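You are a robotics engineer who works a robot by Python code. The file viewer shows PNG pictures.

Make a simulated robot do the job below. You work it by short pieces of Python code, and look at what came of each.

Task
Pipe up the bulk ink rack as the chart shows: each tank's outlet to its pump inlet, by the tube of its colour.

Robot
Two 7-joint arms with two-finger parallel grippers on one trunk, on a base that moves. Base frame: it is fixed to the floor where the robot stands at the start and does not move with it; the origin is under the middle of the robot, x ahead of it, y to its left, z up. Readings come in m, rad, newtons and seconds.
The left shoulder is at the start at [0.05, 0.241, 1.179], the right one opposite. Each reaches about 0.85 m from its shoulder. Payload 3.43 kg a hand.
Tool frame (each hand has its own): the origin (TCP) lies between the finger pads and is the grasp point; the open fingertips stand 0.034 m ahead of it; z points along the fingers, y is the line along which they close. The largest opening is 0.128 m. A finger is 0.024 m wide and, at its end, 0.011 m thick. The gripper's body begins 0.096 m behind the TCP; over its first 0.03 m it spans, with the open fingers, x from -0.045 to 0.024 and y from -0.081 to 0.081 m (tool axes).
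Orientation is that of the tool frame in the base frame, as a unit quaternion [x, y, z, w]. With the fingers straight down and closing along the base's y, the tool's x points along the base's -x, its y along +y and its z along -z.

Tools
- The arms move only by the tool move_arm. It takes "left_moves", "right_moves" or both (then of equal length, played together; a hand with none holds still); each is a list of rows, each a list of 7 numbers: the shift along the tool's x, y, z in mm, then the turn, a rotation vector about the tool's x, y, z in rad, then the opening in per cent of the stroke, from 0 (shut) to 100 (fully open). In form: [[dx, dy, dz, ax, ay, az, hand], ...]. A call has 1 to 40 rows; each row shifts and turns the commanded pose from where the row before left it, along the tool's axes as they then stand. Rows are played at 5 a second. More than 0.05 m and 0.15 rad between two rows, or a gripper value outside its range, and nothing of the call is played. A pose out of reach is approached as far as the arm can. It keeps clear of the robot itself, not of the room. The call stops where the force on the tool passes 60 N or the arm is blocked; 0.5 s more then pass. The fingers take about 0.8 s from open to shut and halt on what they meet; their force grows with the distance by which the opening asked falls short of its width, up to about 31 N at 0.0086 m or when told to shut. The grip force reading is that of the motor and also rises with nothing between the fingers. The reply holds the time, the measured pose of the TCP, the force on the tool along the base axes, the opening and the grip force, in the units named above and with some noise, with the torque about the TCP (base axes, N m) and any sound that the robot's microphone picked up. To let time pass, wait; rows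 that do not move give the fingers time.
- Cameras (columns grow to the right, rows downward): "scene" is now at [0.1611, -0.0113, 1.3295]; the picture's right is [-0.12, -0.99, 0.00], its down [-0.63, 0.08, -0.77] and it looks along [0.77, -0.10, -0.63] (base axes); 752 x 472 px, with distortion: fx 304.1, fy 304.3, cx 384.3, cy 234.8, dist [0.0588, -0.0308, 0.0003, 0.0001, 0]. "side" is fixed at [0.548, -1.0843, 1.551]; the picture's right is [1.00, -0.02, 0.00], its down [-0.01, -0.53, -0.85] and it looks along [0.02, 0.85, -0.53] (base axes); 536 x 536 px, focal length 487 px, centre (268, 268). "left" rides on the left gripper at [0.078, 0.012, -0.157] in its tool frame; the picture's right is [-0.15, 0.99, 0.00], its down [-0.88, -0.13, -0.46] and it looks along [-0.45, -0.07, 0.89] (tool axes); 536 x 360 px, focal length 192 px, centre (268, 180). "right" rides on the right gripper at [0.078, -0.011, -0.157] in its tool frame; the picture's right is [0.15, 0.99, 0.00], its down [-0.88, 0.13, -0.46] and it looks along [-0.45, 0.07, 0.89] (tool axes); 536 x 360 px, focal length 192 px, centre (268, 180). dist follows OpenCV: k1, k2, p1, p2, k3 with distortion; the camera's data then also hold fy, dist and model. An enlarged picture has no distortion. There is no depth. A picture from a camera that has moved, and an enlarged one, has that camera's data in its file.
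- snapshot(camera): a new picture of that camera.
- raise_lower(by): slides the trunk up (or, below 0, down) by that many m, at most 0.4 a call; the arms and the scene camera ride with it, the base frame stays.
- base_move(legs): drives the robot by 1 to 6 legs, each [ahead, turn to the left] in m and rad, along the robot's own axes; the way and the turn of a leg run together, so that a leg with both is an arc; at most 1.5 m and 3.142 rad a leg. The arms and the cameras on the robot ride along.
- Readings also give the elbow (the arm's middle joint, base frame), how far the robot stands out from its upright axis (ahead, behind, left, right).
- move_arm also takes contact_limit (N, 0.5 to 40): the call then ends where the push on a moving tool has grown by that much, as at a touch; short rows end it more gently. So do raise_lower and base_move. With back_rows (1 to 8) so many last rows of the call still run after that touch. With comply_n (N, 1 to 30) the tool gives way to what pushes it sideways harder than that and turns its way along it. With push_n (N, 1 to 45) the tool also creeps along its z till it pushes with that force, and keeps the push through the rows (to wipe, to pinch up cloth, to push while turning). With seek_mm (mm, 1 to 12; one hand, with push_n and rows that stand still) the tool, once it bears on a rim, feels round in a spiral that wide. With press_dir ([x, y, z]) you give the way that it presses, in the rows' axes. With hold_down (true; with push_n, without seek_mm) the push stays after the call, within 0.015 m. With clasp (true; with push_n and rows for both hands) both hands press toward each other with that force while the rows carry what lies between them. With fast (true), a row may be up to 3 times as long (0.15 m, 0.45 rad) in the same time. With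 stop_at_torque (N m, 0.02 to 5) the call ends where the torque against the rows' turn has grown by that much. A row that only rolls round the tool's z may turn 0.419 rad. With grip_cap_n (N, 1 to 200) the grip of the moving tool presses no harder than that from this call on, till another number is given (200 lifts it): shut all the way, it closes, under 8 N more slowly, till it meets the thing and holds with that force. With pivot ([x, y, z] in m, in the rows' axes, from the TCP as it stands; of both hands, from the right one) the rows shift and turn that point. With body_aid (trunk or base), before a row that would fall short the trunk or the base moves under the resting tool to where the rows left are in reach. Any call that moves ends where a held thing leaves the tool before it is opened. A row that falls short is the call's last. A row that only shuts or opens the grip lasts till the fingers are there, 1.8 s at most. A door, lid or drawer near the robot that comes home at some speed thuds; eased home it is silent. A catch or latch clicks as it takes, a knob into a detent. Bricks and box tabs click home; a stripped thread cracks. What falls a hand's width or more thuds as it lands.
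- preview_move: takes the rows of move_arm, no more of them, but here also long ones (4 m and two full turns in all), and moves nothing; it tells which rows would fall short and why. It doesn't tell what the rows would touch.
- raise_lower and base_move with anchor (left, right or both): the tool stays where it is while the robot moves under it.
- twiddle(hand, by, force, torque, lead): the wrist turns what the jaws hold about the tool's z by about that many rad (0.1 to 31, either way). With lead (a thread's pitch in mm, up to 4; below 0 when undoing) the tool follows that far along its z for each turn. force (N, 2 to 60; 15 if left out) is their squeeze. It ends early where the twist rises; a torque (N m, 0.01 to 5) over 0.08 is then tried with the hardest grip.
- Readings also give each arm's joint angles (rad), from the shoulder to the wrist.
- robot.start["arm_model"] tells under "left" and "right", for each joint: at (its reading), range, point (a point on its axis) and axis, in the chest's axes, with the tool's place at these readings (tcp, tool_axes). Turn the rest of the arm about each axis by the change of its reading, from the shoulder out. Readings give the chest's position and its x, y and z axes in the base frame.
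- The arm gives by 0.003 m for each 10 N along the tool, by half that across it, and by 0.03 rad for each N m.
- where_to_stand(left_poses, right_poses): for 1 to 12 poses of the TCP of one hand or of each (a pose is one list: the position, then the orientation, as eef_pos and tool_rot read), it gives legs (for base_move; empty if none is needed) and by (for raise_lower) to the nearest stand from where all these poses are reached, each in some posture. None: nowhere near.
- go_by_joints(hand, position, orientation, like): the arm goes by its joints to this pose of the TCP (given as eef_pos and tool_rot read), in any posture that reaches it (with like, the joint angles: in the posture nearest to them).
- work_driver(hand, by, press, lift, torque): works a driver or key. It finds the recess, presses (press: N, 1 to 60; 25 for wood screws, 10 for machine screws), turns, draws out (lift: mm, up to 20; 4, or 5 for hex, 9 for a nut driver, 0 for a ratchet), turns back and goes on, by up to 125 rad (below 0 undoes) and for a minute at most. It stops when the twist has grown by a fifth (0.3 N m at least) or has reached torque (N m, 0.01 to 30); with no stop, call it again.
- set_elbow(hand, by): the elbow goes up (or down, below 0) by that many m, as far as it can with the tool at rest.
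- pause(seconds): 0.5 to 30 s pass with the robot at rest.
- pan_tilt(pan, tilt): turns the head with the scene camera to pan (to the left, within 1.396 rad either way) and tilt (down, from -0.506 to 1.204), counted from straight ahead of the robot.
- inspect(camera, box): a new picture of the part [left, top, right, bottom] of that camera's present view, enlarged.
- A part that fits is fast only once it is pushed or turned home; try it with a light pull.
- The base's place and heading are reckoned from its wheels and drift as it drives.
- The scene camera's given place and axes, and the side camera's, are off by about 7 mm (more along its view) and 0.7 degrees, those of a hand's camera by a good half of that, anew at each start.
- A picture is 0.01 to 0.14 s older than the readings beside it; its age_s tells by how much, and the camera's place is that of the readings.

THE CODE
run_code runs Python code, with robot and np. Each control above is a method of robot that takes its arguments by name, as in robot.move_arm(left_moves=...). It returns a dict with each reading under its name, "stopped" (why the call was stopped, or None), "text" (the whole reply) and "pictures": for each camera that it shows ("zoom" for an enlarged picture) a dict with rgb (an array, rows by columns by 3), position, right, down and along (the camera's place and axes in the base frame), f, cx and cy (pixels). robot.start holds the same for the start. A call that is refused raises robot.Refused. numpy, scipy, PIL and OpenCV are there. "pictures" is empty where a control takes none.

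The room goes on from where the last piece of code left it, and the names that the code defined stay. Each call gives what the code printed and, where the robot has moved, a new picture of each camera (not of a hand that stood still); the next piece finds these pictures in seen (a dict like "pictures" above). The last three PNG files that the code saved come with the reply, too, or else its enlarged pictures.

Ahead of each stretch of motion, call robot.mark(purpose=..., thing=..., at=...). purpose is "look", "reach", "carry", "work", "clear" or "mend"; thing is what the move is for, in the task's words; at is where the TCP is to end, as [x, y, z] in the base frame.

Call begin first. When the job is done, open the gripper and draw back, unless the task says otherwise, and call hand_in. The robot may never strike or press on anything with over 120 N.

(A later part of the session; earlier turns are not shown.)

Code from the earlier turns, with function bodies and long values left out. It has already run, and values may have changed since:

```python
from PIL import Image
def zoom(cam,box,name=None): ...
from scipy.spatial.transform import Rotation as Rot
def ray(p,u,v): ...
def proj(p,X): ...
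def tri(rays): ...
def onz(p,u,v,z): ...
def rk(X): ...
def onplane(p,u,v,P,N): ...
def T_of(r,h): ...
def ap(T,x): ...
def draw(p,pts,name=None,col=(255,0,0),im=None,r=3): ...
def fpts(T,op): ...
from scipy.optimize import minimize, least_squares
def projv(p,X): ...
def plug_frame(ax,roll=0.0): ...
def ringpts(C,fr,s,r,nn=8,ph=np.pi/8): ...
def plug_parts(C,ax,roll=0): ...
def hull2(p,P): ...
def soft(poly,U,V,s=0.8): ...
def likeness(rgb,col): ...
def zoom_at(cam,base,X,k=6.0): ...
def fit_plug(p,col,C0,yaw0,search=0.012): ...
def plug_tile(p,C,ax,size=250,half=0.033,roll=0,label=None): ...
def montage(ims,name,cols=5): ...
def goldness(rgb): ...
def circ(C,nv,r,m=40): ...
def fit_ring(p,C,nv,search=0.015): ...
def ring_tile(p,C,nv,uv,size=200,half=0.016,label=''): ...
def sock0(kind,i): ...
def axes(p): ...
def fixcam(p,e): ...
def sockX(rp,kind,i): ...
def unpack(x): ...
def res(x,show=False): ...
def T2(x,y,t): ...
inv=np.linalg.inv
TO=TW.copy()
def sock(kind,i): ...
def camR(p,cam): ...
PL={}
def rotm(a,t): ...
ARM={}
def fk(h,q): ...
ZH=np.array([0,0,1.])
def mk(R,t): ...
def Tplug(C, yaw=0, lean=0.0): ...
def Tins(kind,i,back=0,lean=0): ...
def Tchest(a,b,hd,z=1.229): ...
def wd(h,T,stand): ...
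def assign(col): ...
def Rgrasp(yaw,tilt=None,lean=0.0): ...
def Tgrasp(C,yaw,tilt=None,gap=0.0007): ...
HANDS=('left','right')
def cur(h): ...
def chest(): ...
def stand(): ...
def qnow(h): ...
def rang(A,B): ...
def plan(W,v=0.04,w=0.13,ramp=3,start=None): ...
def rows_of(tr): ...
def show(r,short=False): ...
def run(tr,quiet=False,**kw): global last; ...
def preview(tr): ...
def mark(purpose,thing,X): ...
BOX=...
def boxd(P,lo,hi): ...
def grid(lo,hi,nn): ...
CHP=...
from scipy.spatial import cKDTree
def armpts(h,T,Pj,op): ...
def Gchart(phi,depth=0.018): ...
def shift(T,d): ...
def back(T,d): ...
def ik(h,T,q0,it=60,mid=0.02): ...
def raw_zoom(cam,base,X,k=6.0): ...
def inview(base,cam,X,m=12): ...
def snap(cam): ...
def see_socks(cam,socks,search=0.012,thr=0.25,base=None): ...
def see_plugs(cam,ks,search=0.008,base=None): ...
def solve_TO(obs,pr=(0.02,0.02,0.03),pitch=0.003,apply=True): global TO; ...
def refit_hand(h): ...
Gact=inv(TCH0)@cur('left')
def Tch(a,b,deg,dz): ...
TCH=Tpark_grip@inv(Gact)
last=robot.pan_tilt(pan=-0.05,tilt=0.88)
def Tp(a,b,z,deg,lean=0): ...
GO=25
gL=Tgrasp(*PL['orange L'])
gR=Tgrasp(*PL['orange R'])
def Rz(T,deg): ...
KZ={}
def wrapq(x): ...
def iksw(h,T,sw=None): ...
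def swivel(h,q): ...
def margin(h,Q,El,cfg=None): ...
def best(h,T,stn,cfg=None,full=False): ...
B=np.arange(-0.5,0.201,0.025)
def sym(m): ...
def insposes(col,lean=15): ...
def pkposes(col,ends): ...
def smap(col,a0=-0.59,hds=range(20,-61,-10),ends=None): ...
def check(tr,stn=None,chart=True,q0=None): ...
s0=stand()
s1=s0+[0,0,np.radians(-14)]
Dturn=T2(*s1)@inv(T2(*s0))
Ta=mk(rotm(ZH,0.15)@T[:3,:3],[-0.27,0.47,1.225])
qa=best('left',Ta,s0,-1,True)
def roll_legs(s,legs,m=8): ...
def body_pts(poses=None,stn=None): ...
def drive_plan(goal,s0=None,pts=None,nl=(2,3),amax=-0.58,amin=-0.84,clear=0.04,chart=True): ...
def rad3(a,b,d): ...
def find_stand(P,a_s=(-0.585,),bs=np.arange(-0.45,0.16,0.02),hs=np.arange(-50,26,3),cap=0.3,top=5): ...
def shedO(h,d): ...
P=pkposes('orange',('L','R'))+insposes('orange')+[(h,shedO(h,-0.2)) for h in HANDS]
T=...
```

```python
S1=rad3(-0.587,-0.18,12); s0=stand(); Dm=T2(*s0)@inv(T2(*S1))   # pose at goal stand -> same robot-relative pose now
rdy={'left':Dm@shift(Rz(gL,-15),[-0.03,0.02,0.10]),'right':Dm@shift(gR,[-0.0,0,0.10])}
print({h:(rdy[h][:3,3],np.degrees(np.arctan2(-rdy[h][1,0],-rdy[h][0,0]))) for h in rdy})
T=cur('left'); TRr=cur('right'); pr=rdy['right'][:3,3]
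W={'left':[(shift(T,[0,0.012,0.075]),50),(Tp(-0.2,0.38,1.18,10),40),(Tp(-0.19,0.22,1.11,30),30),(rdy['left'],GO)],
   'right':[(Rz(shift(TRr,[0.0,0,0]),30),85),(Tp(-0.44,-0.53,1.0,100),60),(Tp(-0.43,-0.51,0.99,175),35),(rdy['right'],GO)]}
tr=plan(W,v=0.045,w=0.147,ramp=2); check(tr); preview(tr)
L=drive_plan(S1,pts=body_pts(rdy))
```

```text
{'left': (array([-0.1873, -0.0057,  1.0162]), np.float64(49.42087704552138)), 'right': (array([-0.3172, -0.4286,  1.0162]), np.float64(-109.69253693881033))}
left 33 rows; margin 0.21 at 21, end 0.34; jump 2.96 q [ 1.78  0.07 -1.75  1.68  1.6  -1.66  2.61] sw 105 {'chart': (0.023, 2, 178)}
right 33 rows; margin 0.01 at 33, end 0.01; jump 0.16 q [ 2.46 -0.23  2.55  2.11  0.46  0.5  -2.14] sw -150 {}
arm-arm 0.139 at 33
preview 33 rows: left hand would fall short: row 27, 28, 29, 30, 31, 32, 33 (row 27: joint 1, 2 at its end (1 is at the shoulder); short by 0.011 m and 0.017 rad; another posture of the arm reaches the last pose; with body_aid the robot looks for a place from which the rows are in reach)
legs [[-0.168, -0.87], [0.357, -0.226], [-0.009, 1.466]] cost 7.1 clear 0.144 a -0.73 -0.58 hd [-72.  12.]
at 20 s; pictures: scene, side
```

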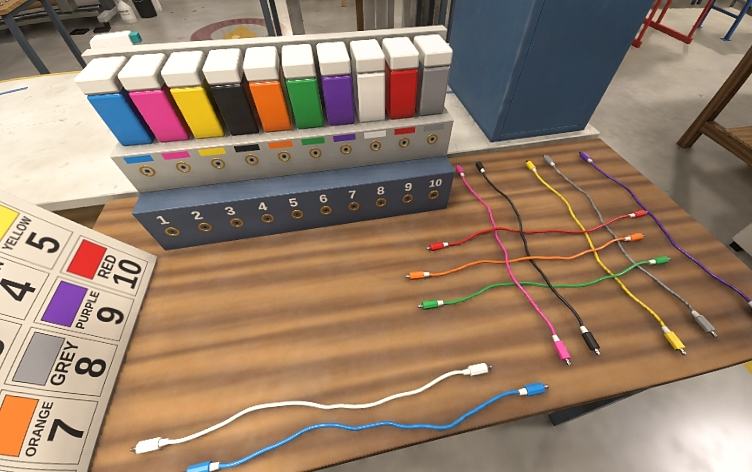

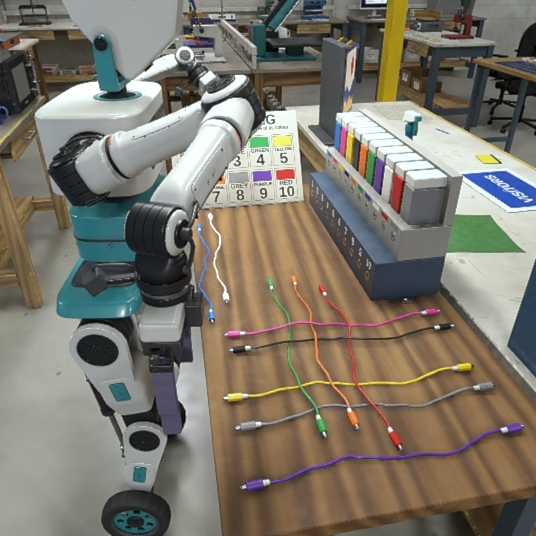

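```python
T=cur('left')
cands={'retrace':[(shift(T,[0,0.01,0.07]),50),(Tch(-0.21,0.42,55,0.08)@Gact,40),(Tp(-0.17,0.22,1.08,20),30),(rdy['left'],GO)],
 'low':[(shift(T,[0,0.01,0.07]),50),(mk(T[:3,:3],[-0.17,0.40,1.19]),40),(Tp(-0.14,0.22,1.05,10),30),(rdy['left'],GO)],
 'fwd':[(shift(T,[0,0.01,0.07]),50),(mk(T[:3,:3],[-0.10,0.43,1.21]),40),(Tp(-0.12,0.22,1.10,20),30),(rdy['left'],GO)]}
for k,w in cands.items():
    tr=plan({'left':w},v=0.04,w=0.13,ramp=2); print(k); check(tr); preview(tr)
def jpath(h,qa,qb,stn=None):
    Tc=chest() if stn is None else Tchest(*stn); o=[]; A_=(Tc@fk(h,qa)[0])[:3,3]; B_=(Tc@fk(h,qb)[0])[:3,3]; u=(B_-A_)/np.linalg.norm(B_-A_)
    for f in np.linspace(0,1,11):
        Tq,P,_=fk(h,qa*(1-f)+qb*f); Tq=Tc@Tq; P=P@Tc[:3,:3].T+Tc[:3,3]; A,rad=armpts(h,Tq,P,30); d=Tq[:3,3]-A_
        o.append([*Tq[:3,3],(A[:,2]-rad).min(),np.linalg.norm(d-np.clip(d@u,0,np.linalg.norm(B_-A_))*u)])
    print(np.round(o,2).T)
qb=best('right',rdy['right'],s0,full=True); print(qb); jpath('right',qnow('right'),qb[1])
```

```text
retrace
left 23 rows; margin 0.16 at 15, end 0.34; jump 1.42 q [ 1.78  0.07 -1.75  1.68  1.6  -1.66  2.61] sw 105 {'chart': (0.027, 2, 178)}
preview 23 rows: every row is in reach
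low
left 19 rows; margin 0.16 at 9, end 0.34; jump 0.97 q [ 1.78  0.07 -1.75  1.68  1.6  -1.66  2.61] sw 105 {'chart': (0.022, 3, 182)}
preview 19 rows: every row is in reach
fwd
left 20 rows; margin 0.29 at 13, end 0.34; jump 1.16 q [ 1.78  0.07 -1.75  1.68  1.6  -1.66  2.61] sw 105 {'chart': (0.027, 2, 178)}
preview 20 rows: every row is in reach
(np.float64(0.24151980894727942), array([ 2.0463,  1.3669, -2.0523,  2.124 , -1.6921,  1.7585, -0.6672]), np.float64(95.0))
[[-0.44 -0.6  -0.72 -0.76 -0.72 -0.61 -0.46 -0.34 -0.26 -0.26 -0.32]
 [-0.55 -0.55 -0.47 -0.34 -0.21 -0.11 -0.08 -0.13 -0.22 -0.33 -0.43]
 [ 1.05  1.15  1.25  1.34  1.41  1.43  1.4   1.33  1.23  1.12  1.02]
 [ 1.03  1.12  1.18  1.18  1.18  1.18  1.18  1.18  1.18  1.1   1.  ]
 [ 0.    0.19  0.35  0.48  0.57  0.59  0.53  0.43  0.3   0.15  0.  ]]
at 20 s; pictures: scene, side
```

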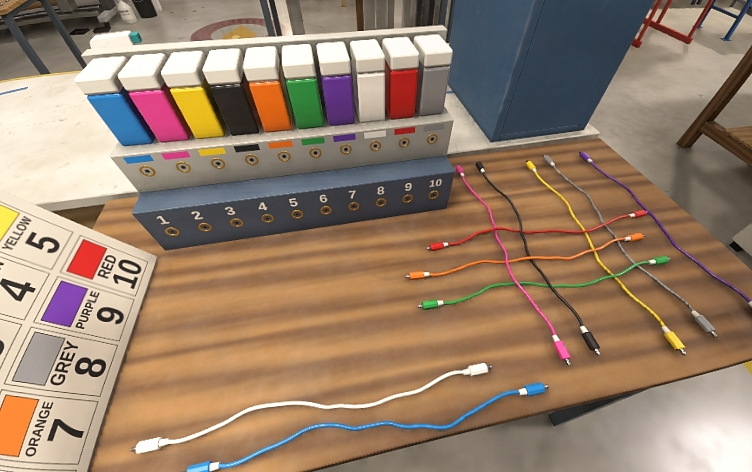

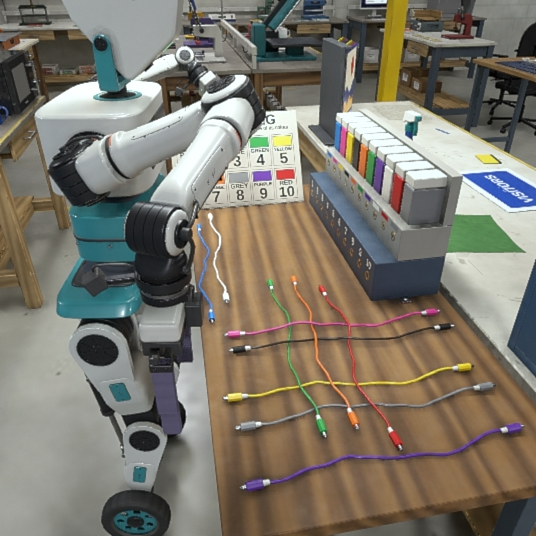

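```python
Tin=Dm@Tins('in',7,0.05,np.radians(15)); TRr=cur('right')
for nm,ext in {'none':Tp(-0.43,-0.51,0.99,150),'ext54':Tp(-0.25,-0.68,1.0,120),'ext58':Tp(-0.20,-0.68,1.0,120),'extfwd':Tp(-0.10,-0.52,1.0,120)}.items():
    print(nm,round(wd('right',ext,s0),3))
    w=[(ext,50),(Tp(-0.25,-0.52,0.99,200),30),(rdy['right'],GO),(Tp(-0.22,-0.2,1.0,-60),GO),(Tin,GO)]
    tr=plan({'right':w},v=0.045,w=0.147,ramp=2); preview(tr)
```

```text
none 0.422
preview 45 rows: right hand would fall short: row 29, 30, 31, 32, 33, 34, 35, 36, 37, 38, 39, 40 (row 29: the arm would meet the robot's body; short by 0.025 m and 0.122 rad; another posture of the arm reaches the last pose; with body_aid the robot looks for a place from which the rows are in reach)
ext54 0.672
preview 45 rows: right hand would fall short: row 10, 11, 12, 13, 14, 15, 16, 17, 18, 19, 29, 30, 31, 32, 33, 34, 35, 36, 37, 38, 39, 40 (row 10: the arm is stretched; short by 0.009 m and 0.087 rad; another posture of the arm reaches the last pose; with body_aid the robot looks for a place from which the rows are in reach)
ext58 0.701
preview 45 rows: right hand would fall short: row 9, 10, 11, 12, 13, 14, 15, 16, 17, 18, 19, 20, 29, 30, 31, 32, 33, 34, 35, 36, 37, 38, 39, 40 (row 9: the arm is stretched; short by 0.014 m and 0.105 rad; another posture of the arm reaches the last pose; with body_aid the robot looks for a place from which the rows are in reach)
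extfwd 0.659
preview 45 rows: right hand would fall short: row 11, 12, 13, 14, 15, 16, 17, 18, 19, 20, 28, 29, 30, 31, 32, 33, 34, 35, 36, 37, 38, 39, 40 (row 11: the arm is stretched; short by 0.004 m and 0.017 rad; another posture of the arm reaches the last pose; with body_aid the robot looks for a place from which the rows are in reach)
at 20 s; pictures: scene, side
```

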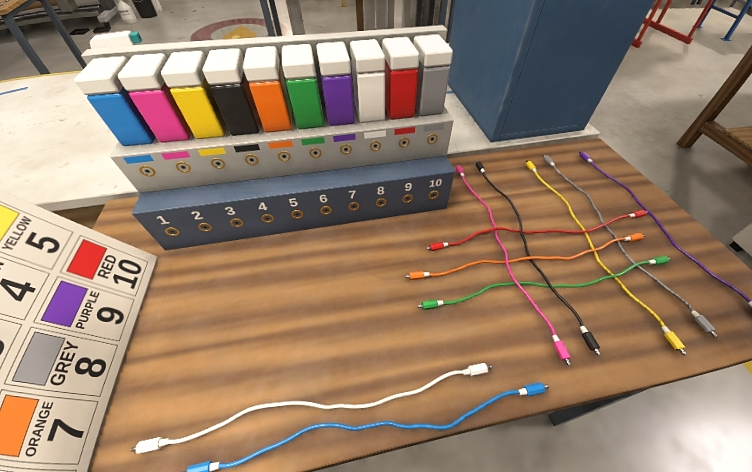

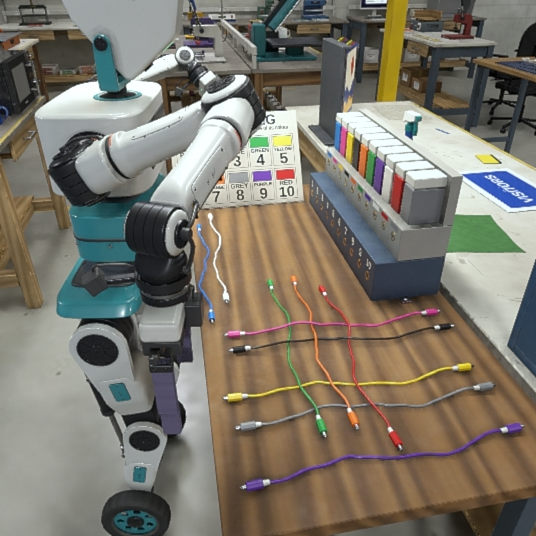

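```python
T=cur('left')
tr=plan({'left':[(shift(T,[0,0.022,0.068]),50),(mk(T[:3,:3],[-0.12,0.43,1.21]),40),(Tp(-0.12,0.22,1.10,20),30),(rdy['left'],GO)]},v=0.04,w=0.13,ramp=2)
r=preview(tr)
if 'every row' in r['text']:
    mark('reach','orange tube',gL[:3,3]); run(tr)
    rel_R=inv(T2(*stand()))@shift(rdy['right'],[0,0,0.03])
    if not last['stopped']:
        last=robot.base_move(legs=[L[0].tolist()]); show(last)
```

```text
preview 20 rows: every row is in reach
t 24.2 stopped: None stand [-0.593   0.0489 -9.1557] chest z 1.2274
  left [-0.1865 -0.0057  1.0148] F [-0.7718 -0.3799 -0.3   ] M [-0.0099  0.0016  0.01  ] open 0.0327 grip 0.1 q [ 1.7   0.08 -1.67  1.68  1.53 -1.74  2.61] elbow [-0.205  0.238  1.267]
  right [-0.4426 -0.5485  1.0504] F [-0.0987  0.0162 -0.7   ] M [0.0115 0.0082 0.02  ] open 0.1276 grip 0.0 q [2.   0.08 1.67 1.91 1.2  1.31 1.22] elbow [-0.315 -0.284  1.354]
t 27.1 stopped: None stand [ -0.7342   0.1431 -59.5189] chest z 1.2278
  left [-0.513  -0.2056  1.0162] F [-0.7379 -0.7909 -0.4   ] M [ 0.    0.   -0.01] open 0.0327 grip 0.0 q [ 1.7   0.09 -1.66  1.68  1.53 -1.74  2.61] elbow [-0.335 -0.038  1.267]
  right [-1.094  -0.3582  1.0502] F [0.3771 0.4448 0.4   ] M [ 0.0214  0.0066 -0.01  ] open 0.1276 grip 0.0 q [2.   0.08 1.67 1.91 1.2  1.31 1.22] elbow [-0.81  -0.284  1.356]
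at 27 s; pictures: scene, right, left, side
```

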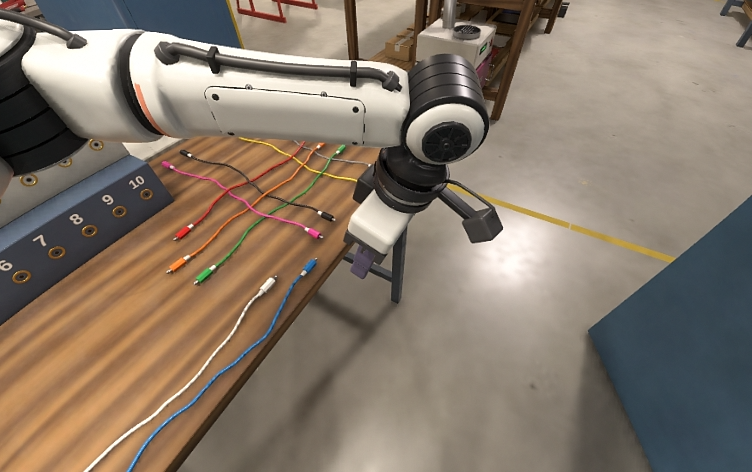

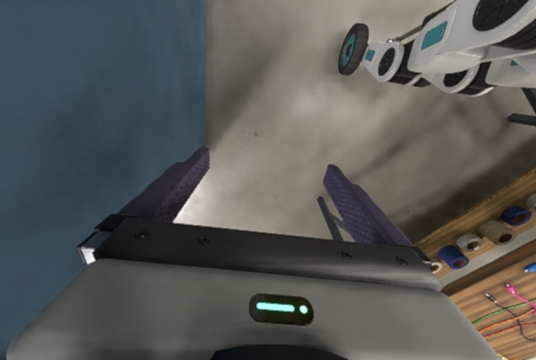

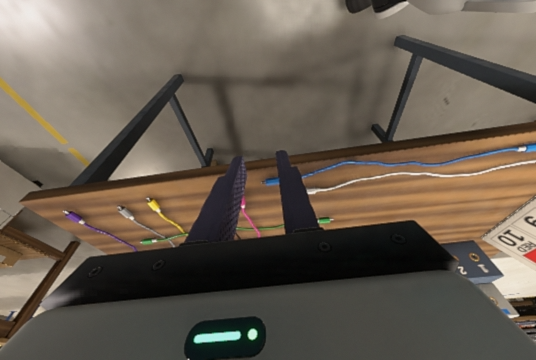

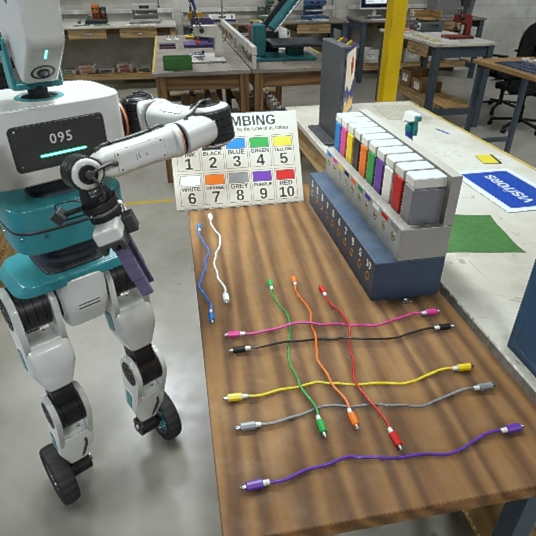

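```python
cs=camR(seen['scene'],'scene'); cr=camR(seen['right'],'right')
print(onz(cs,588,332,0),onz(cs,645,470,0),onz(cr,207,10,0),onz(cr,208,140,0))
print(cr['position'],cs['position'])
o,d=ray(cs,751,195); c=onz(cs,588,332,0); t=np.linalg.norm(c[:2]-o[:2])/np.linalg.norm(d[:2]); print(o+t*d)
cl=camR(seen['left'],'left'); print('table feet',onz(cl,180,76,0),onz(cl,400,38,0))
```

```text
[-1.1963 -0.9277  0.    ] [-1.4195 -0.4832  0.    ] [-1.5756 -0.2323  0.    ] [-1.2409 -0.7882  0.    ]
[-1.1439 -0.2964  1.2094] [-0.6516  0.0142  1.359 ]
[-1.1894 -0.9316  0.8292]
table feet [-0.3629 -0.6472  0.    ] [-0.3547  0.4873  0.    ]
at 27 s; pictures: none, as the robot has not moved
```

```python
last=robot.base_move(legs=[[0.357,-0.226],[0,0.66]]); show(last,True)
def gbj(h,T,q):
    global last
    To=TO@T; last=robot.go_by_joints(hand=h,position=To[:3,3].tolist(),orientation=Rot.from_matrix(To[:3,:3]).as_quat().tolist(),like=[float(x) for x in q]); show(last)
Tt=T2(*stand())@rel_R; qb=best('right',Tt,stand(),full=True); print(qb,Tt[:3,3])
try: gbj('right',Tt,qb[1])
except robot.Refused as e: print('refused',e)
```

```text
t 33.6 stopped: stopped in leg 1: the robot was blocked (the scanner: something stands in the base's way); the commanded pose is now the measured one stand [ -0.5978  -0.1293 -70.4051] chest z 1.2287
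  left [-0.4541 -0.5142  1.0156] F [-0.5449  1.0016  0.8   ] M [-0.0032 -0.0197 -0.02  ] open 0.0327 grip 0.0 
  right [-1.0527 -0.5533  1.0507] F [-0.6745  0.2121  0.4   ] M [-0.0099  0.0016 -0.01  ] open 0.1276 grip 0.1 
(np.float64(0.2109349198166779), array([-0.2891,  2.3386,  0.0448,  2.1146, -1.2728,  1.1895, -0.7604]), np.float64(135.0)) [-0.8838 -0.6008  1.0462]
refused it found no way there; nothing moved
at 34 s; pictures: scene, right, left, side
```

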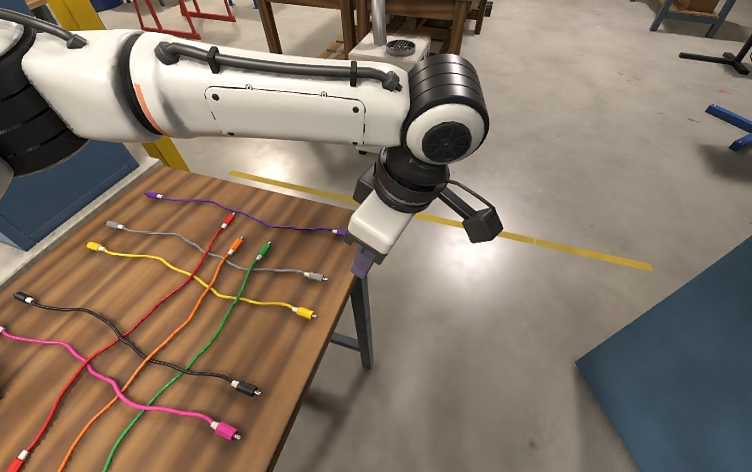

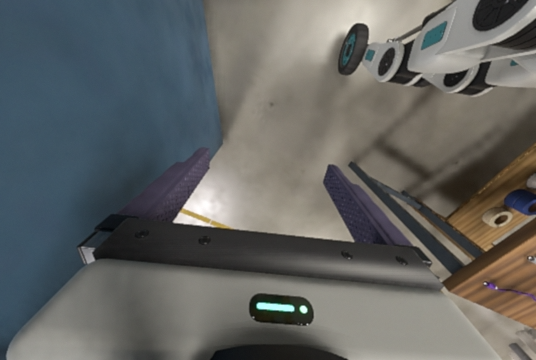

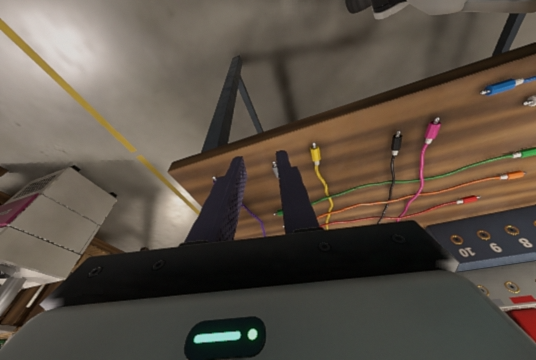

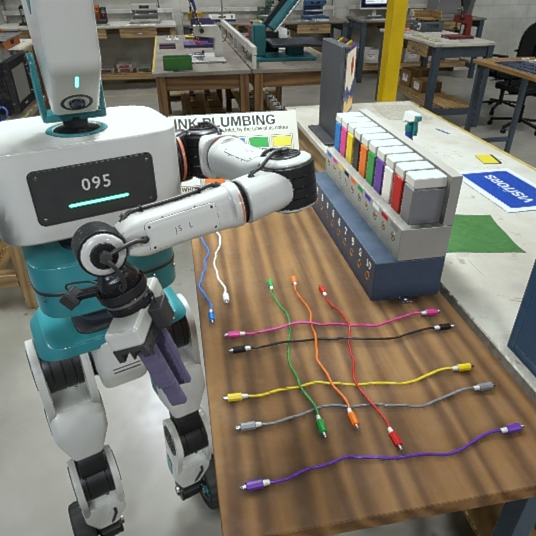

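```python
p=camR(zoom('side',[120,250,260,520]),'side'); Image.fromarray(p['rgb']).resize((1000,1000)).save('a.png')
Ts=T2(*stand()); cD=camR(seen['side'],'side')
for nm,uv in {'L hip outer':(196,335),'L hip top':(178,297),'R hip outer':(20,385),'R hip top':(30,345),'pelvis L':(168,300),'pelvis R':(32,330),'L wheel outer':(217,490),'chest bottom':(100,290)}.items():
    print(nm,ap(inv(Ts),onplane(cD,*uv,Ts[:3,3],Ts[:3,0])))
print(last['stands out'])
```

```text
L hip outer [-0.      0.1963  0.7274]
L hip top [0.     0.1608 0.8621]
R hip outer [-0.     -0.224   0.7597]
R hip top [-0.     -0.1795  0.8566]
pelvis L [0.     0.1351 0.8624]
pelvis R [ 0.     -0.1666  0.8928]
L wheel outer [0.     0.2117 0.0491]
chest bottom [ 0.     -0.0136  0.9432]
[0.463, 0.28, 0.302, 0.648]
at 34 s; pictures: a.png
```

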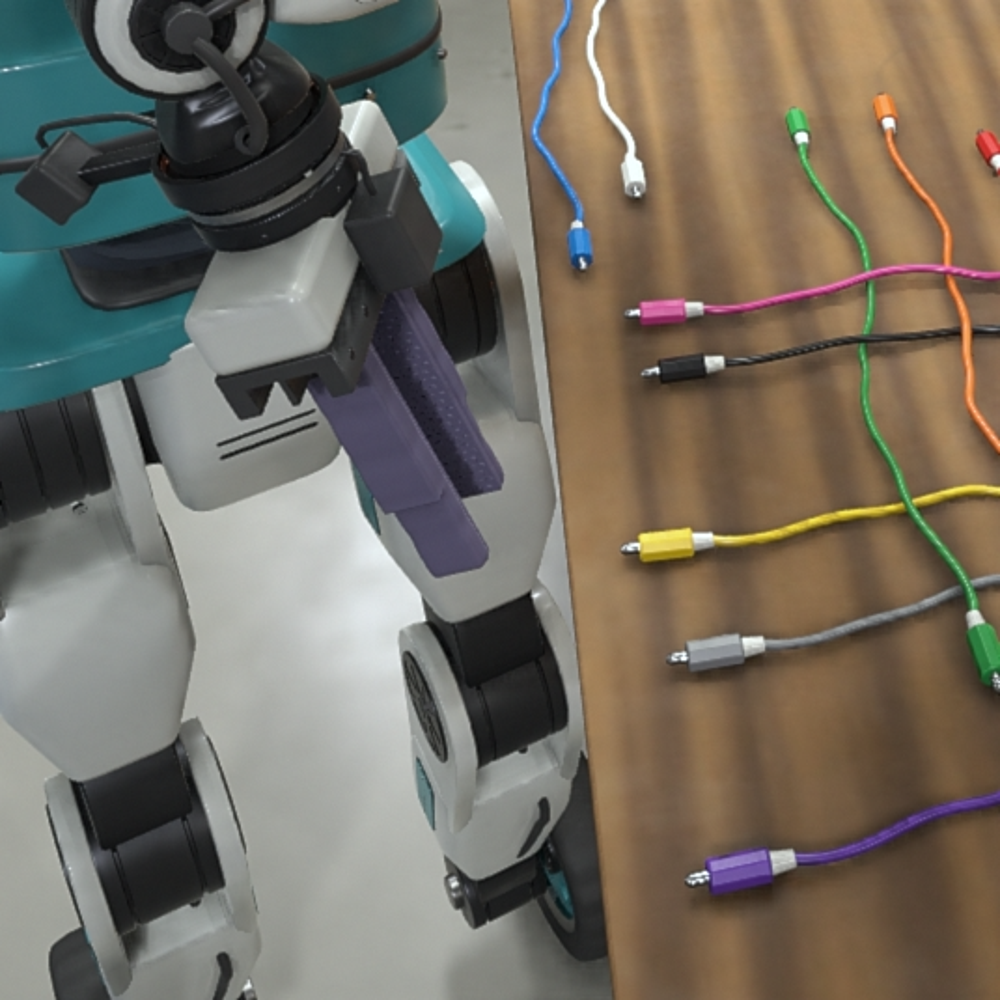

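```python
_margin0=margin
def margin(h,Q,El,cfg=None): return np.where(Q[:,0]>0.4,_margin0(h,Q,El,cfg),-1)
last=robot.base_move(legs=[[0,0.62]]); show(last,True)
if not last['stopped']:
    Tt=T2(*stand())@rel_R; qb=best('right',Tt,stand(),full=True); print(qb,Tt[:3,3])
    try: gbj('right',Tt,qb[1])
    except robot.Refused as e: print('refused',e)
```

```text
t 36.3 stopped: stopped in leg 1: the robot was blocked (no touch is felt); the commanded pose is now the measured one stand [ -0.5984  -0.1279 -65.4777] chest z 1.2287
  left [-0.421  -0.4995  1.0149] F [0.3609 0.3461 0.    ] M [ 0.0082 -0.0115 -0.01  ] open 0.0327 grip 0.0 
  right [-1.0135 -0.5913  1.0495] F [ 0.5272 -0.492   0.6   ] M [-0.0181  0.0131  0.    ] open 0.1276 grip 0.0
at 36 s; pictures: scene, right, left, side
```

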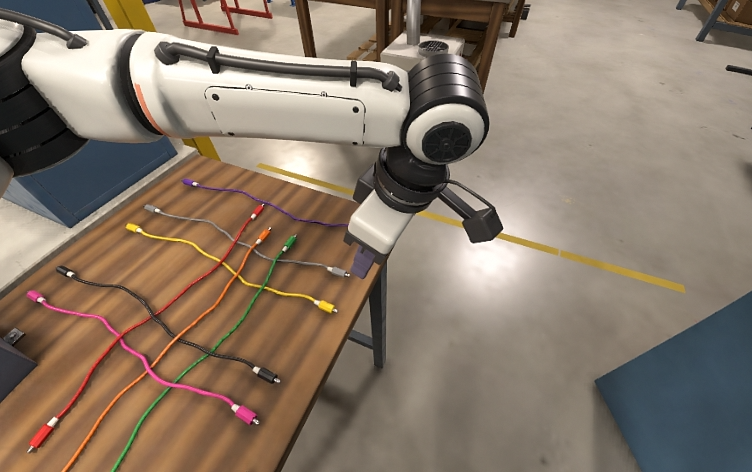

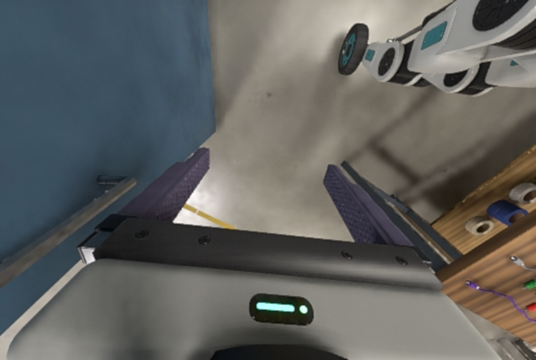

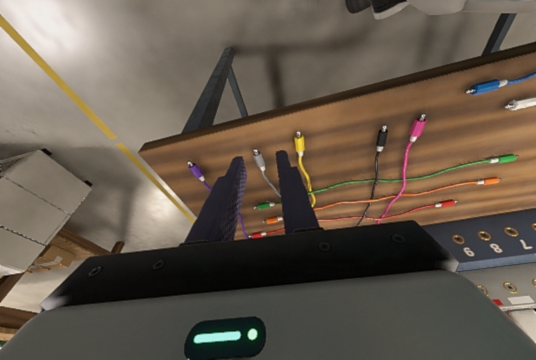

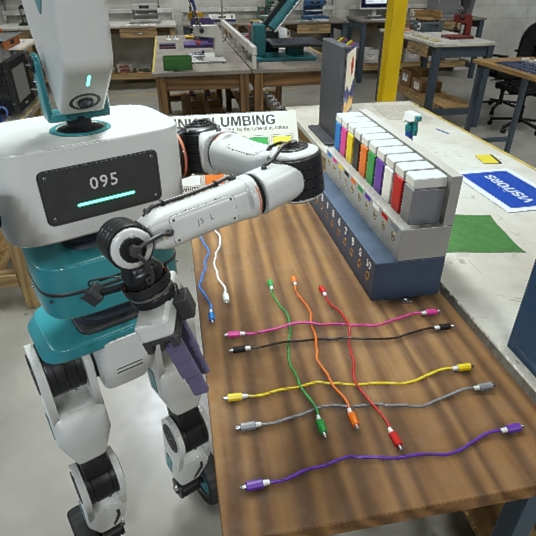

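```python
print(last['text'][:400])
pl,t2=see_plugs('scene',['purple far','grey far','yellow far','pink far','pink near','yellow near','red R','green R','red L'],0.02)
ob=[('scene',p,PL[k][0],uv,k) for k,(C,y,p,uv) in pl.items()]
solve_TO(ob); print(stand()*[1,1,57.3]); montage(t2,'a.png',10)
p=zoom('side',[130,270,250,420]); Image.fromarray(p['rgb']).resize((1000,1000)).save('b.png')
p=zoom('right',[320,0,536,200]); Image.fromarray(p['rgb']).resize((1072,720)).save('c.png')
```

```text
clock: 36.3
left_eef_pos: [0.4391, -0.5147, 1.0149]
left_tool_rot: [-0.025, 0.987, 0.002, 0.156]
left_ft_force: [0.3, 0.4, 0.0]
left_ft_torque: [0.01, -0.01, -0.01]
left_opening: 0.0327
left_finger_force: 0.0
left_joint angles: [1.702, 0.086, -1.665, 1.684, 1.531, -1.74, 2.609]
left_elbow: [0.6038, -0.34, 1.2721]
right_eef_pos: [-0.1307, -0.7013, 1.0495]
right_tool_rot: [0.47, 0.883, 0.0, 0.001]
r
rack shift mm [-0.1 -7.6] deg -0.34 pitch 0.0040 res mm {'purple far': [0.2, 0.2], 'grey far': [-0.0, -0.1], 'yellow far': [-0.2, -0.0], 'pink far': [-0.2, -0.4], 'pink near': [0.2, 0.0], 'yellow near': [0.4, -0.5], 'red R': [0.0, 0.1], 'green R': [0.1, 0.0], 'red L': [-0.7, 0.1]}
[ -0.5975  -0.1239 -65.1446]
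at 36 s; pictures: a.png, b.png, c.png
```

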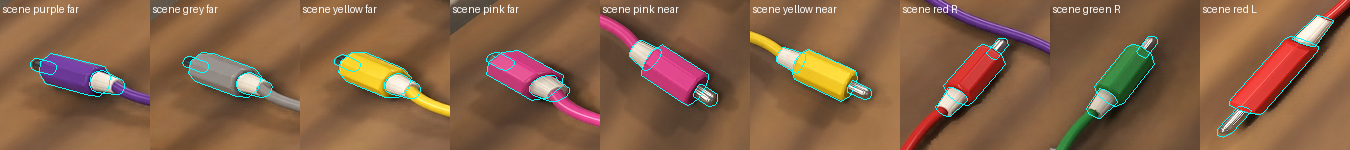

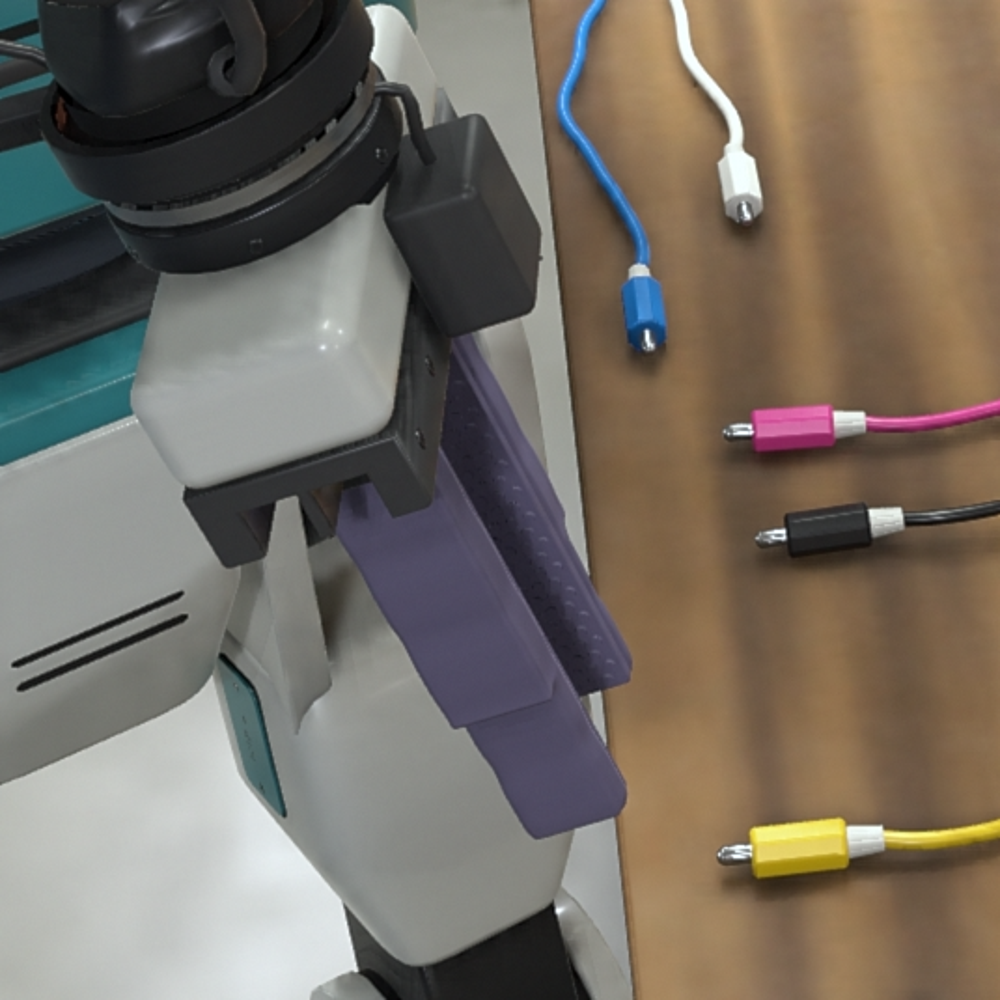

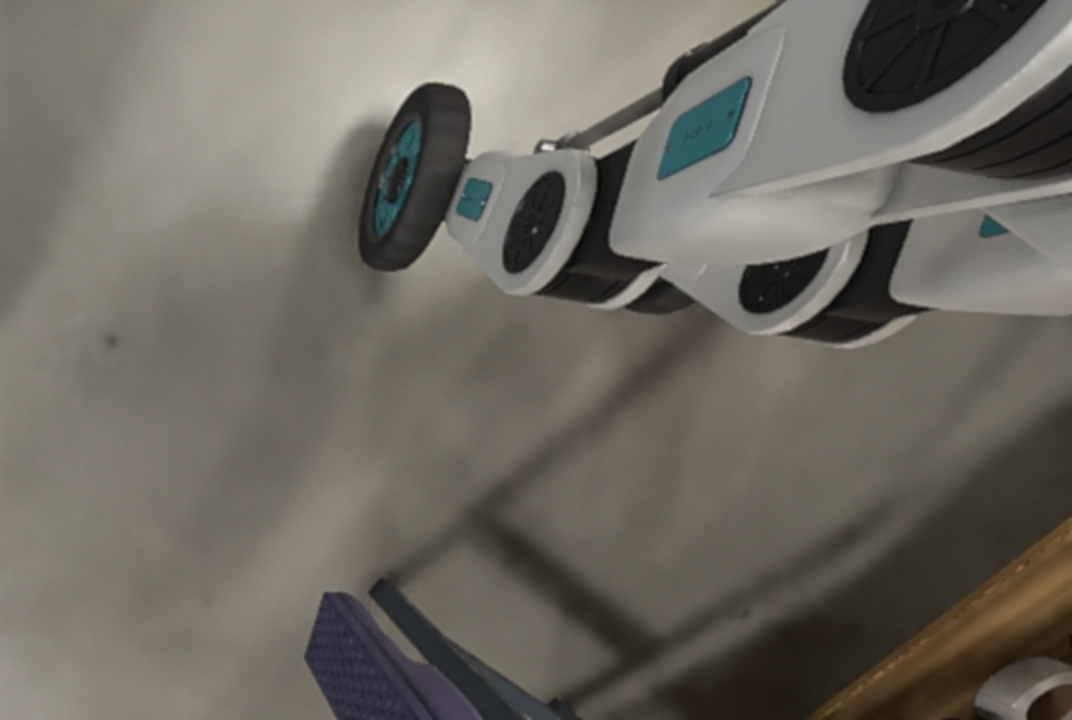

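```python
def amax_of(hd): return -0.402-0.025-(0.13*np.abs(np.cos(hd))+0.16*np.abs(np.sin(hd)))
def smap2(title,sets,hds=range(20,-61,-10),extra=0.0):
    print(title)
    for hd in hds:
        a0=min(amax_of(np.radians(hd)),-0.57)-extra
        ln='  '.join(''.join(sym(min(best(h,T,(a0,b,np.radians(hd))) for h,T in S)) for b in B) for S in sets)
        if ln.strip('. '): print('%4d %.3f'%(hd,a0),ln)
    print('           '+'  '.join(['-.5 -.4 -.3 -.2 -.1 0   .1  .']*len(sets)))
for col in ['pink','black','yellow','purple']:
    smap2(col,[[('left',Tgrasp(*PL[col+' far'],tilt=np.radians(t))),('right',Tgrasp(*PL[col+' near']))] for t in (18,26)]+[[('right',Tgrasp(*PL[col+' far'])),('left',Tgrasp(*PL[col+' near']))]],hds=range(10,-61,-10))
smap2('orange',[pkposes('orange',('L','R')),insposes('orange')],hds=range(20,-11,-5))
print(last['chest axes'])
```

```text
pink
  10 -0.583 .............................  .+++++.......................  ........+##++................
   0 -0.570 ....+##+.....................  ....+#####+..................  ..........++#++..............
 -10 -0.583 ......++##+..................  ......++#####+...............  .............................
 -20 -0.604 .........+##+................  .........+####+..............  .............................
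 -30 -0.620 ............+##+.............  ............+###+............  .............................
 -40 -0.629 ...............+++...........  ...............+++#..........  .............................
 -50 -0.633 .............................  .....................+.......  .............................
           -.5 -.4 -.3 -.2 -.1 0   .1  .  -.5 -.4 -.3 -.2 -.1 0   .1  .  -.5 -.4 -.3 -.2 -.1 0   .1  .
black
  10 -0.583 .............................  +++..........................  ......+##++..................
   0 -0.570 ..++++.......................  ..++###++....................  .........+##+................
 -10 -0.583 ....++##+....................  ....++####+..................  .............................
 -20 -0.604 .......++#+..................  .......++###+................  .............................
 -30 -0.620 ..........+++................  ..........++##+..............  .............................
 -40 -0.629 ..............+..............  ..............+++............  .............................
           -.5 -.4 -.3 -.2 -.1 0   .1  .  -.5 -.4 -.3 -.2 -.1 0   .1  .  -.5 -.4 -.3 -.2 -.1 0   .1  .
yellow
  10 -0.583 .............................  .............................  ####++.......................
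   0 -0.570 ##+..........................  ####+........................  ..+###++.....................
 -10 -0.583 +####+.......................  +######+.....................  .........+...................
 -20 -0.604 .++####+.....................  .++#####+....................  .............................
 -30 -0.620 ....++###+...................  ....++####+..................  .............................
 -40 -0.629 .......++##+.................  .......++###+................  .............................
 -50 -0.633 ............++...............  ............+++..............  .............................
           -.5 -.4 -.3 -.2 -.1 0   .1  .  -.5 -.4 -.3 -.2 -.1 0   .1  .  -.5 -.4 -.3 -.2 -.1 0   .1  .
purple
   0 -0.570 .............................  .............................  +............................
 -10 -0.583 .............................  +............................  .............................
 -20 -0.604 +............................  ##+..........................  .............................
 -30 -0.620 ##+..........................  ####.........................  .............................
 -40 -0.629 .++#+........................  .++###+......................  .............................
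 -50 -0.633 ......++.....................  ......+++....................  .............................
           -.5 -.4 -.3 -.2 -.1 0   .1  .  -.5 -.4 -.3 -.2 -.1 0   .1  .  -.5 -.4 -.3 -.2 -.1 0   .1  .
orange
  20 -0.604 ###########+.................  ...............++++++........
  15 -0.594 #############+...............  ..........+############+.....
  10 -0.583 ##############++.............  ...........+##############+..
   5 -0.570 ##########+++++++............  ............+###############+
   0 -0.570 ########+++++++++++..........  .............++##############
  -5 -0.570 ########+++...++.............  ...............+#############
 -10 -0.583 ++#####++++.....+............  .................+###########
           -.5 -.4 -.3 -.2 -.1 0   .1  .  -.5 -.4 -.3 -.2 -.1 0   .1  .
[[0.5589, -0.8292, 0.0], [0.8292, 0.5589, 0.0001], [-0.0001, 0.0, 1.0]]
at 36 s; pictures: none, as the robot has not moved
```

```python
mark('mend','base blocked near the table',cur('left')[:3,3])
last=robot.base_move(legs=[[-0.10,0.0],[0,0.55]]); show(last,True)
if not last['stopped']:
    mark('reach','orange tube',gR[:3,3])
    Tt=T2(*stand())@rel_R; qb=best('right',Tt,stand(),full=True); print(qb,Tt[:3,3])
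    try: gbj('right',Tt,qb[1])
    except robot.Refused as e: print('refused',e)
```

```text
t 39.1 stopped: None stand [ -0.6414  -0.0334 -32.7678] chest z 1.2285
  left [-0.2918 -0.249   1.0155] F [ 0.4676 -0.8839  0.4   ] M [ 0.0182 -0.013   0.01  ] open 0.0327 grip 0.0 
  right [-0.7412 -0.6463  1.0497] F [-0.0156 -0.0988 -0.6   ] M [ 0.0016  0.0099 -0.03  ] open 0.1276 grip 0.0 
(np.float64(0.20114295720783693), array([ 2.2403,  1.3465, -2.1651,  2.1146, -1.6165,  1.7989, -0.6841]), np.float64(95.0)) [-0.58   -0.5814  1.0462]
refused it found no way there; nothing moved
at 39 s; pictures: scene, right, left, side
```

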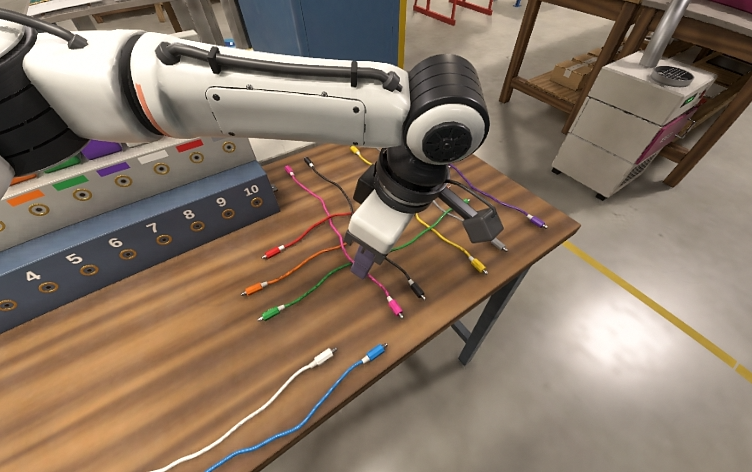

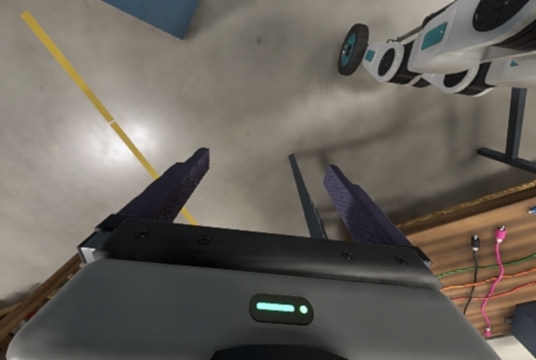

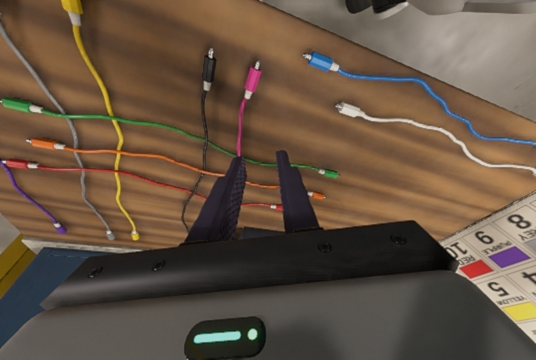

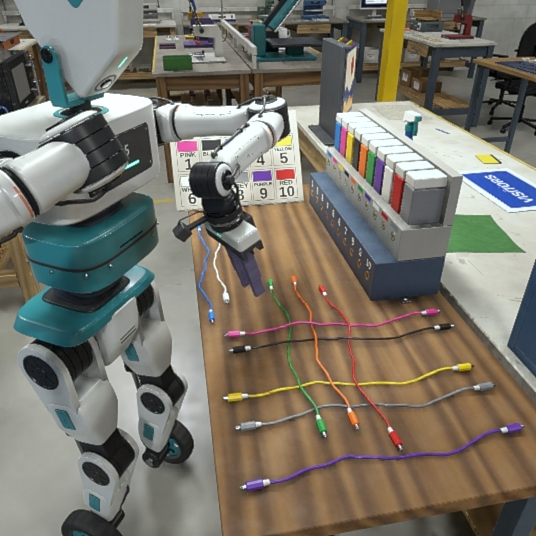

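```python
CABP=np.array([-1.241,-0.788,0]);CABN=np.array([0.87,0.48,0])
def seg_eval(h,qa,qb,Tc,m=9):
    Ps=[];cl=9
    for f in np.linspace(0,1,m):
        Tq,P,_=fk(h,qa*(1-f)+qb*f); A,rad=armpts(h,Tq,P,100); Ps.append(Tq[:3,3])
        cl=min(cl,(boxd(A[4:],[-0.2,-0.2,-0.5],[0.19,0.2,0.45])-rad[4:]).min()+0.03); Aw=A@Tc[:3,:3].T+Tc[:3,3]
        cl=min(cl,(boxd(Aw,*BOX['table'])-rad).min()-0.02,((Aw-CABP)@CABN-rad).min()-0.05)
    Ps=np.array(Ps); v=Ps[-1]-Ps[0]; Lg=np.linalg.norm(v); u=v/Lg; d=Ps-Ps[0]
    return np.linalg.norm(d-np.clip(d@u,0,Lg)[:,None]*u,axis=1).max(),min(Ps[0,2],Ps[-1,2])-Ps[:,2].min(),cl,np.linalg.norm(np.diff(Ps,axis=0),axis=1).sum(),Ps
Tc=chest(); qa=qnow('right'); qg=best('right',shift(T2(*stand())@rel_R,[0,0,-0.03]),stand(),full=True)[1]
def cst(x):
    c=0
    for A_,B_ in((qa,x),(x,qg)):
        dev,sink,cl,Lg,_=seg_eval('right',A_,B_,Tc,7); c+=Lg+0.05*np.abs(A_-B_).max()+20*max(0,dev-0.15)+20*max(0,sink-0.03)+20*max(0,0.04-cl)
    return c+5*np.maximum(0,np.r_[ARM['right']['rng'][:,0]+0.2-x,x-ARM['right']['rng'][:,1]+0.2]).sum()
res_=[]
for x0 in ([1.3,0.8,0,0.4,-0.3,1.4,0.3],[0.9,0.6,0,0.9,-0.3,1.5,0.3],[1.3,0.5,0.3,0.3,0,1.2,0.3]):
    o=minimize(cst,x0,method='Nelder-Mead',options=dict(maxfev=700,initial_simplex=np.vstack([x0,x0+0.25*np.eye(7)]))); res_.append((o.fun,o.x)); print(round(o.fun,2),o.x.round(2))
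qv=min(res_,key=lambda z:z[0])[1]
for A_,B_ in((qa,qv),(qv,qg)):
    r=seg_eval('right',A_,B_,Tc); print(np.round(r[:4],3)); print(r[4].round(2).T)
print(qg)
```

```text
1.95 [ 1.88  0.36  2.06  0.24 -1.74  1.79 -0.68]
3.72 [ 0.62  0.1   0.6   2.23 -0.73  1.82  1.64]
2.01 [ 2.02  0.05  1.67  0.24 -1.2   1.81 -0.27]
[0.153 0.    0.045 0.68 ]
[[ 0.25  0.22  0.21  0.21  0.24  0.29  0.36  0.41  0.45]
 [-0.57 -0.57 -0.6  -0.64 -0.68 -0.7  -0.69 -0.64 -0.55]
 [-0.18 -0.16 -0.12 -0.06  0.02  0.11  0.19  0.27  0.33]]
[0.15  0.    0.088 0.928]
[[ 0.45  0.41  0.37  0.36  0.39  0.45  0.5   0.47  0.35]
 [-0.55 -0.57 -0.55 -0.5  -0.44 -0.4  -0.39 -0.41 -0.43]
 [ 0.33  0.37  0.4   0.42  0.4   0.31  0.15 -0.04 -0.21]]
[ 2.0468  1.3671 -2.0528  2.1239 -1.6922  1.7584 -0.6676]
at 39 s; pictures: none, as the robot has not moved
```

```python
def pose_at_wrist(h,az,d,zw,yaw):   # robot frame
    R=Rgrasp(np.radians(yaw)); dz=zw-1.229; r=np.sqrt(d*d-dz*dz); w=KZ[h]['S']+[r*np.cos(np.radians(az)),r*np.sin(np.radians(az)),dz]
    return mk(R,w+0.236*R[:,2])
for d in (0.57,0.59,0.6,0.605):
    X=pose_at_wrist('right',-45,d,1.2,-100)
    def qsw(X,s):
        r=iksw('right',X,np.radians(s)); m=(r[0][:,5]>0)&(r[0][:,0]>0.4); return r[0][m][0] if m.any() else None
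    for s1,s2 in ((-110,40),(-110,80),(-80,50)):
        A_,B_=qsw(X,s1),qsw(X,s2)
        if A_ is None or B_ is None: print(d,s1,s2,'none'); continue
        r=seg_eval('right',A_,B_+1e-3,Tc); print(d,s1,s2,np.round(r[:4],3),A_.round(2),B_.round(2))
```

```text
0.57 -110 40 [0.552 0.    0.094 1.611] [ 1.67  0.38  1.87  0.87  1.1   1.11 -2.55] [ 0.88  0.96 -0.17  0.87 -2.71  1.75 -1.96]
0.57 -110 80 [0.67  0.    0.094 1.887] [ 1.67  0.38  1.87  0.87  1.1   1.11 -2.55] [ 1.25  1.19 -1.13  0.87 -2.06  1.54 -1.75]
0.57 -80 50 [0.549 0.    0.091 1.59 ] [ 1.44  0.36  1.48  0.87  1.59  1.33 -2.6 ] [ 0.92  1.03 -0.36  0.87 -2.54  1.71 -1.89]
0.59 -110 40 [0.544 0.    0.108 1.592] [ 1.64  0.48  1.89  0.66  1.05  1.16 -2.44] [ 1.06  0.94 -0.31  0.66 -2.72  1.65 -2.01]
0.59 -110 80 [0.639 0.    0.108 1.811] [ 1.64  0.48  1.89  0.66  1.05  1.16 -2.44] [ 1.35  1.1  -1.22  0.66 -2.05  1.5  -1.84]
0.59 -80 50 [0.546 0.    0.106 1.586] [ 1.46  0.46  1.47  0.66  1.56  1.33 -2.49] [ 1.1   0.99 -0.51  0.66 -2.55  1.62 -1.96]
0.6 -110 40 [0.533 0.    0.118 1.566] [ 1.62  0.55  1.9   0.51  1.03  1.2  -2.37] [ 1.17  0.91 -0.4   0.51 -2.72  1.58 -2.04]
0.6 -110 80 [0.609 0.    0.118 1.74 ] [ 1.62  0.55  1.9   0.51  1.03  1.2  -2.37] [ 1.39  1.03 -1.26  0.51 -2.05  1.46 -1.91]
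0.6 -80 50 [0.536 0.    0.116 1.567] [ 1.47  0.53  1.47  0.51  1.54  1.33 -2.41] [ 1.21  0.95 -0.6   0.51 -2.55  1.56 -2.  ]
0.605 -110 40 [0.523 0.    0.124 1.543] [ 1.6   0.59  1.91  0.42  1.01  1.23 -2.33] [ 1.24  0.89 -0.46  0.42 -2.72  1.54 -2.06]
0.605 -110 80 [0.585 0.    0.124 1.684] [ 1.6   0.59  1.91  0.42  1.01  1.23 -2.33] [ 1.42  0.98 -1.29  0.42 -2.04  1.44 -1.95]
0.605 -80 50 [0.526 0.    0.123 1.547] [ 1.47  0.58  1.46  0.42  1.53  1.33 -2.36] [ 1.27  0.92 -0.65  0.42 -2.55  1.52 -2.03]
at 39 s; pictures: none, as the robot has not moved
```

```python
res_=[]
for x0 in ([0.8,0.6,0,0.3,-0.3,0.0,0.3],[1.0,0.8,0,0.2,-0.3,-0.2,0.3],[0.5,0.5,0,0.5,0,-0.3,0.3],[1.2,0.6,1.0,0.3,-1.0,0,0.3],[1.0,0.7,-1.0,0.3,0.8,0,0.3]):
    o=minimize(cst,x0,method='Nelder-Mead',options=dict(maxfev=800,initial_simplex=np.vstack([x0,x0+0.25*np.eye(7)]))); res_.append((o.fun,o.x)); print(round(o.fun,2),o.x.round(2))
qv=min(res_,key=lambda z:z[0])[1]
for A_,B_ in((qa,qv),(qv,qg)):
    r=seg_eval('right',A_,B_,Tc); print(np.round(r[:4],3)); print(r[4].round(2).T)
```

```text
1.62 [-0.77  0.59  1.48  0.68 -0.65  1.81 -0.45]
2.35 [ 2.    2.43 -1.16  1.2   0.85  1.78 -2.09]
1.61 [-0.71  0.89  0.47  0.23  1.1   1.79 -1.5 ]
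2.38 [ 1.88  0.03  1.77  0.36 -1.51  1.81 -1.65]
4.09 [-0.8   0.7  -0.43  0.87 -0.03  1.81  1.33]
[0.056 0.004 0.04  0.387]
[[ 0.25  0.2   0.16  0.13  0.12  0.11  0.08  0.04 -0.  ]
 [-0.57 -0.64 -0.69 -0.74 -0.77 -0.79 -0.8  -0.81 -0.82]
 [-0.18 -0.18 -0.17 -0.16 -0.15 -0.16 -0.16 -0.16 -0.14]]
[0.14  0.016 0.04  0.961]
[[-0.    0.23  0.39  0.43  0.41  0.37  0.34  0.34  0.35]
 [-0.82 -0.73 -0.58 -0.42 -0.32 -0.29 -0.32 -0.38 -0.43]
 [-0.14 -0.19 -0.18 -0.15 -0.16 -0.19 -0.22 -0.23 -0.21]]
at 39 s; pictures: none, as the robot has not moved
```

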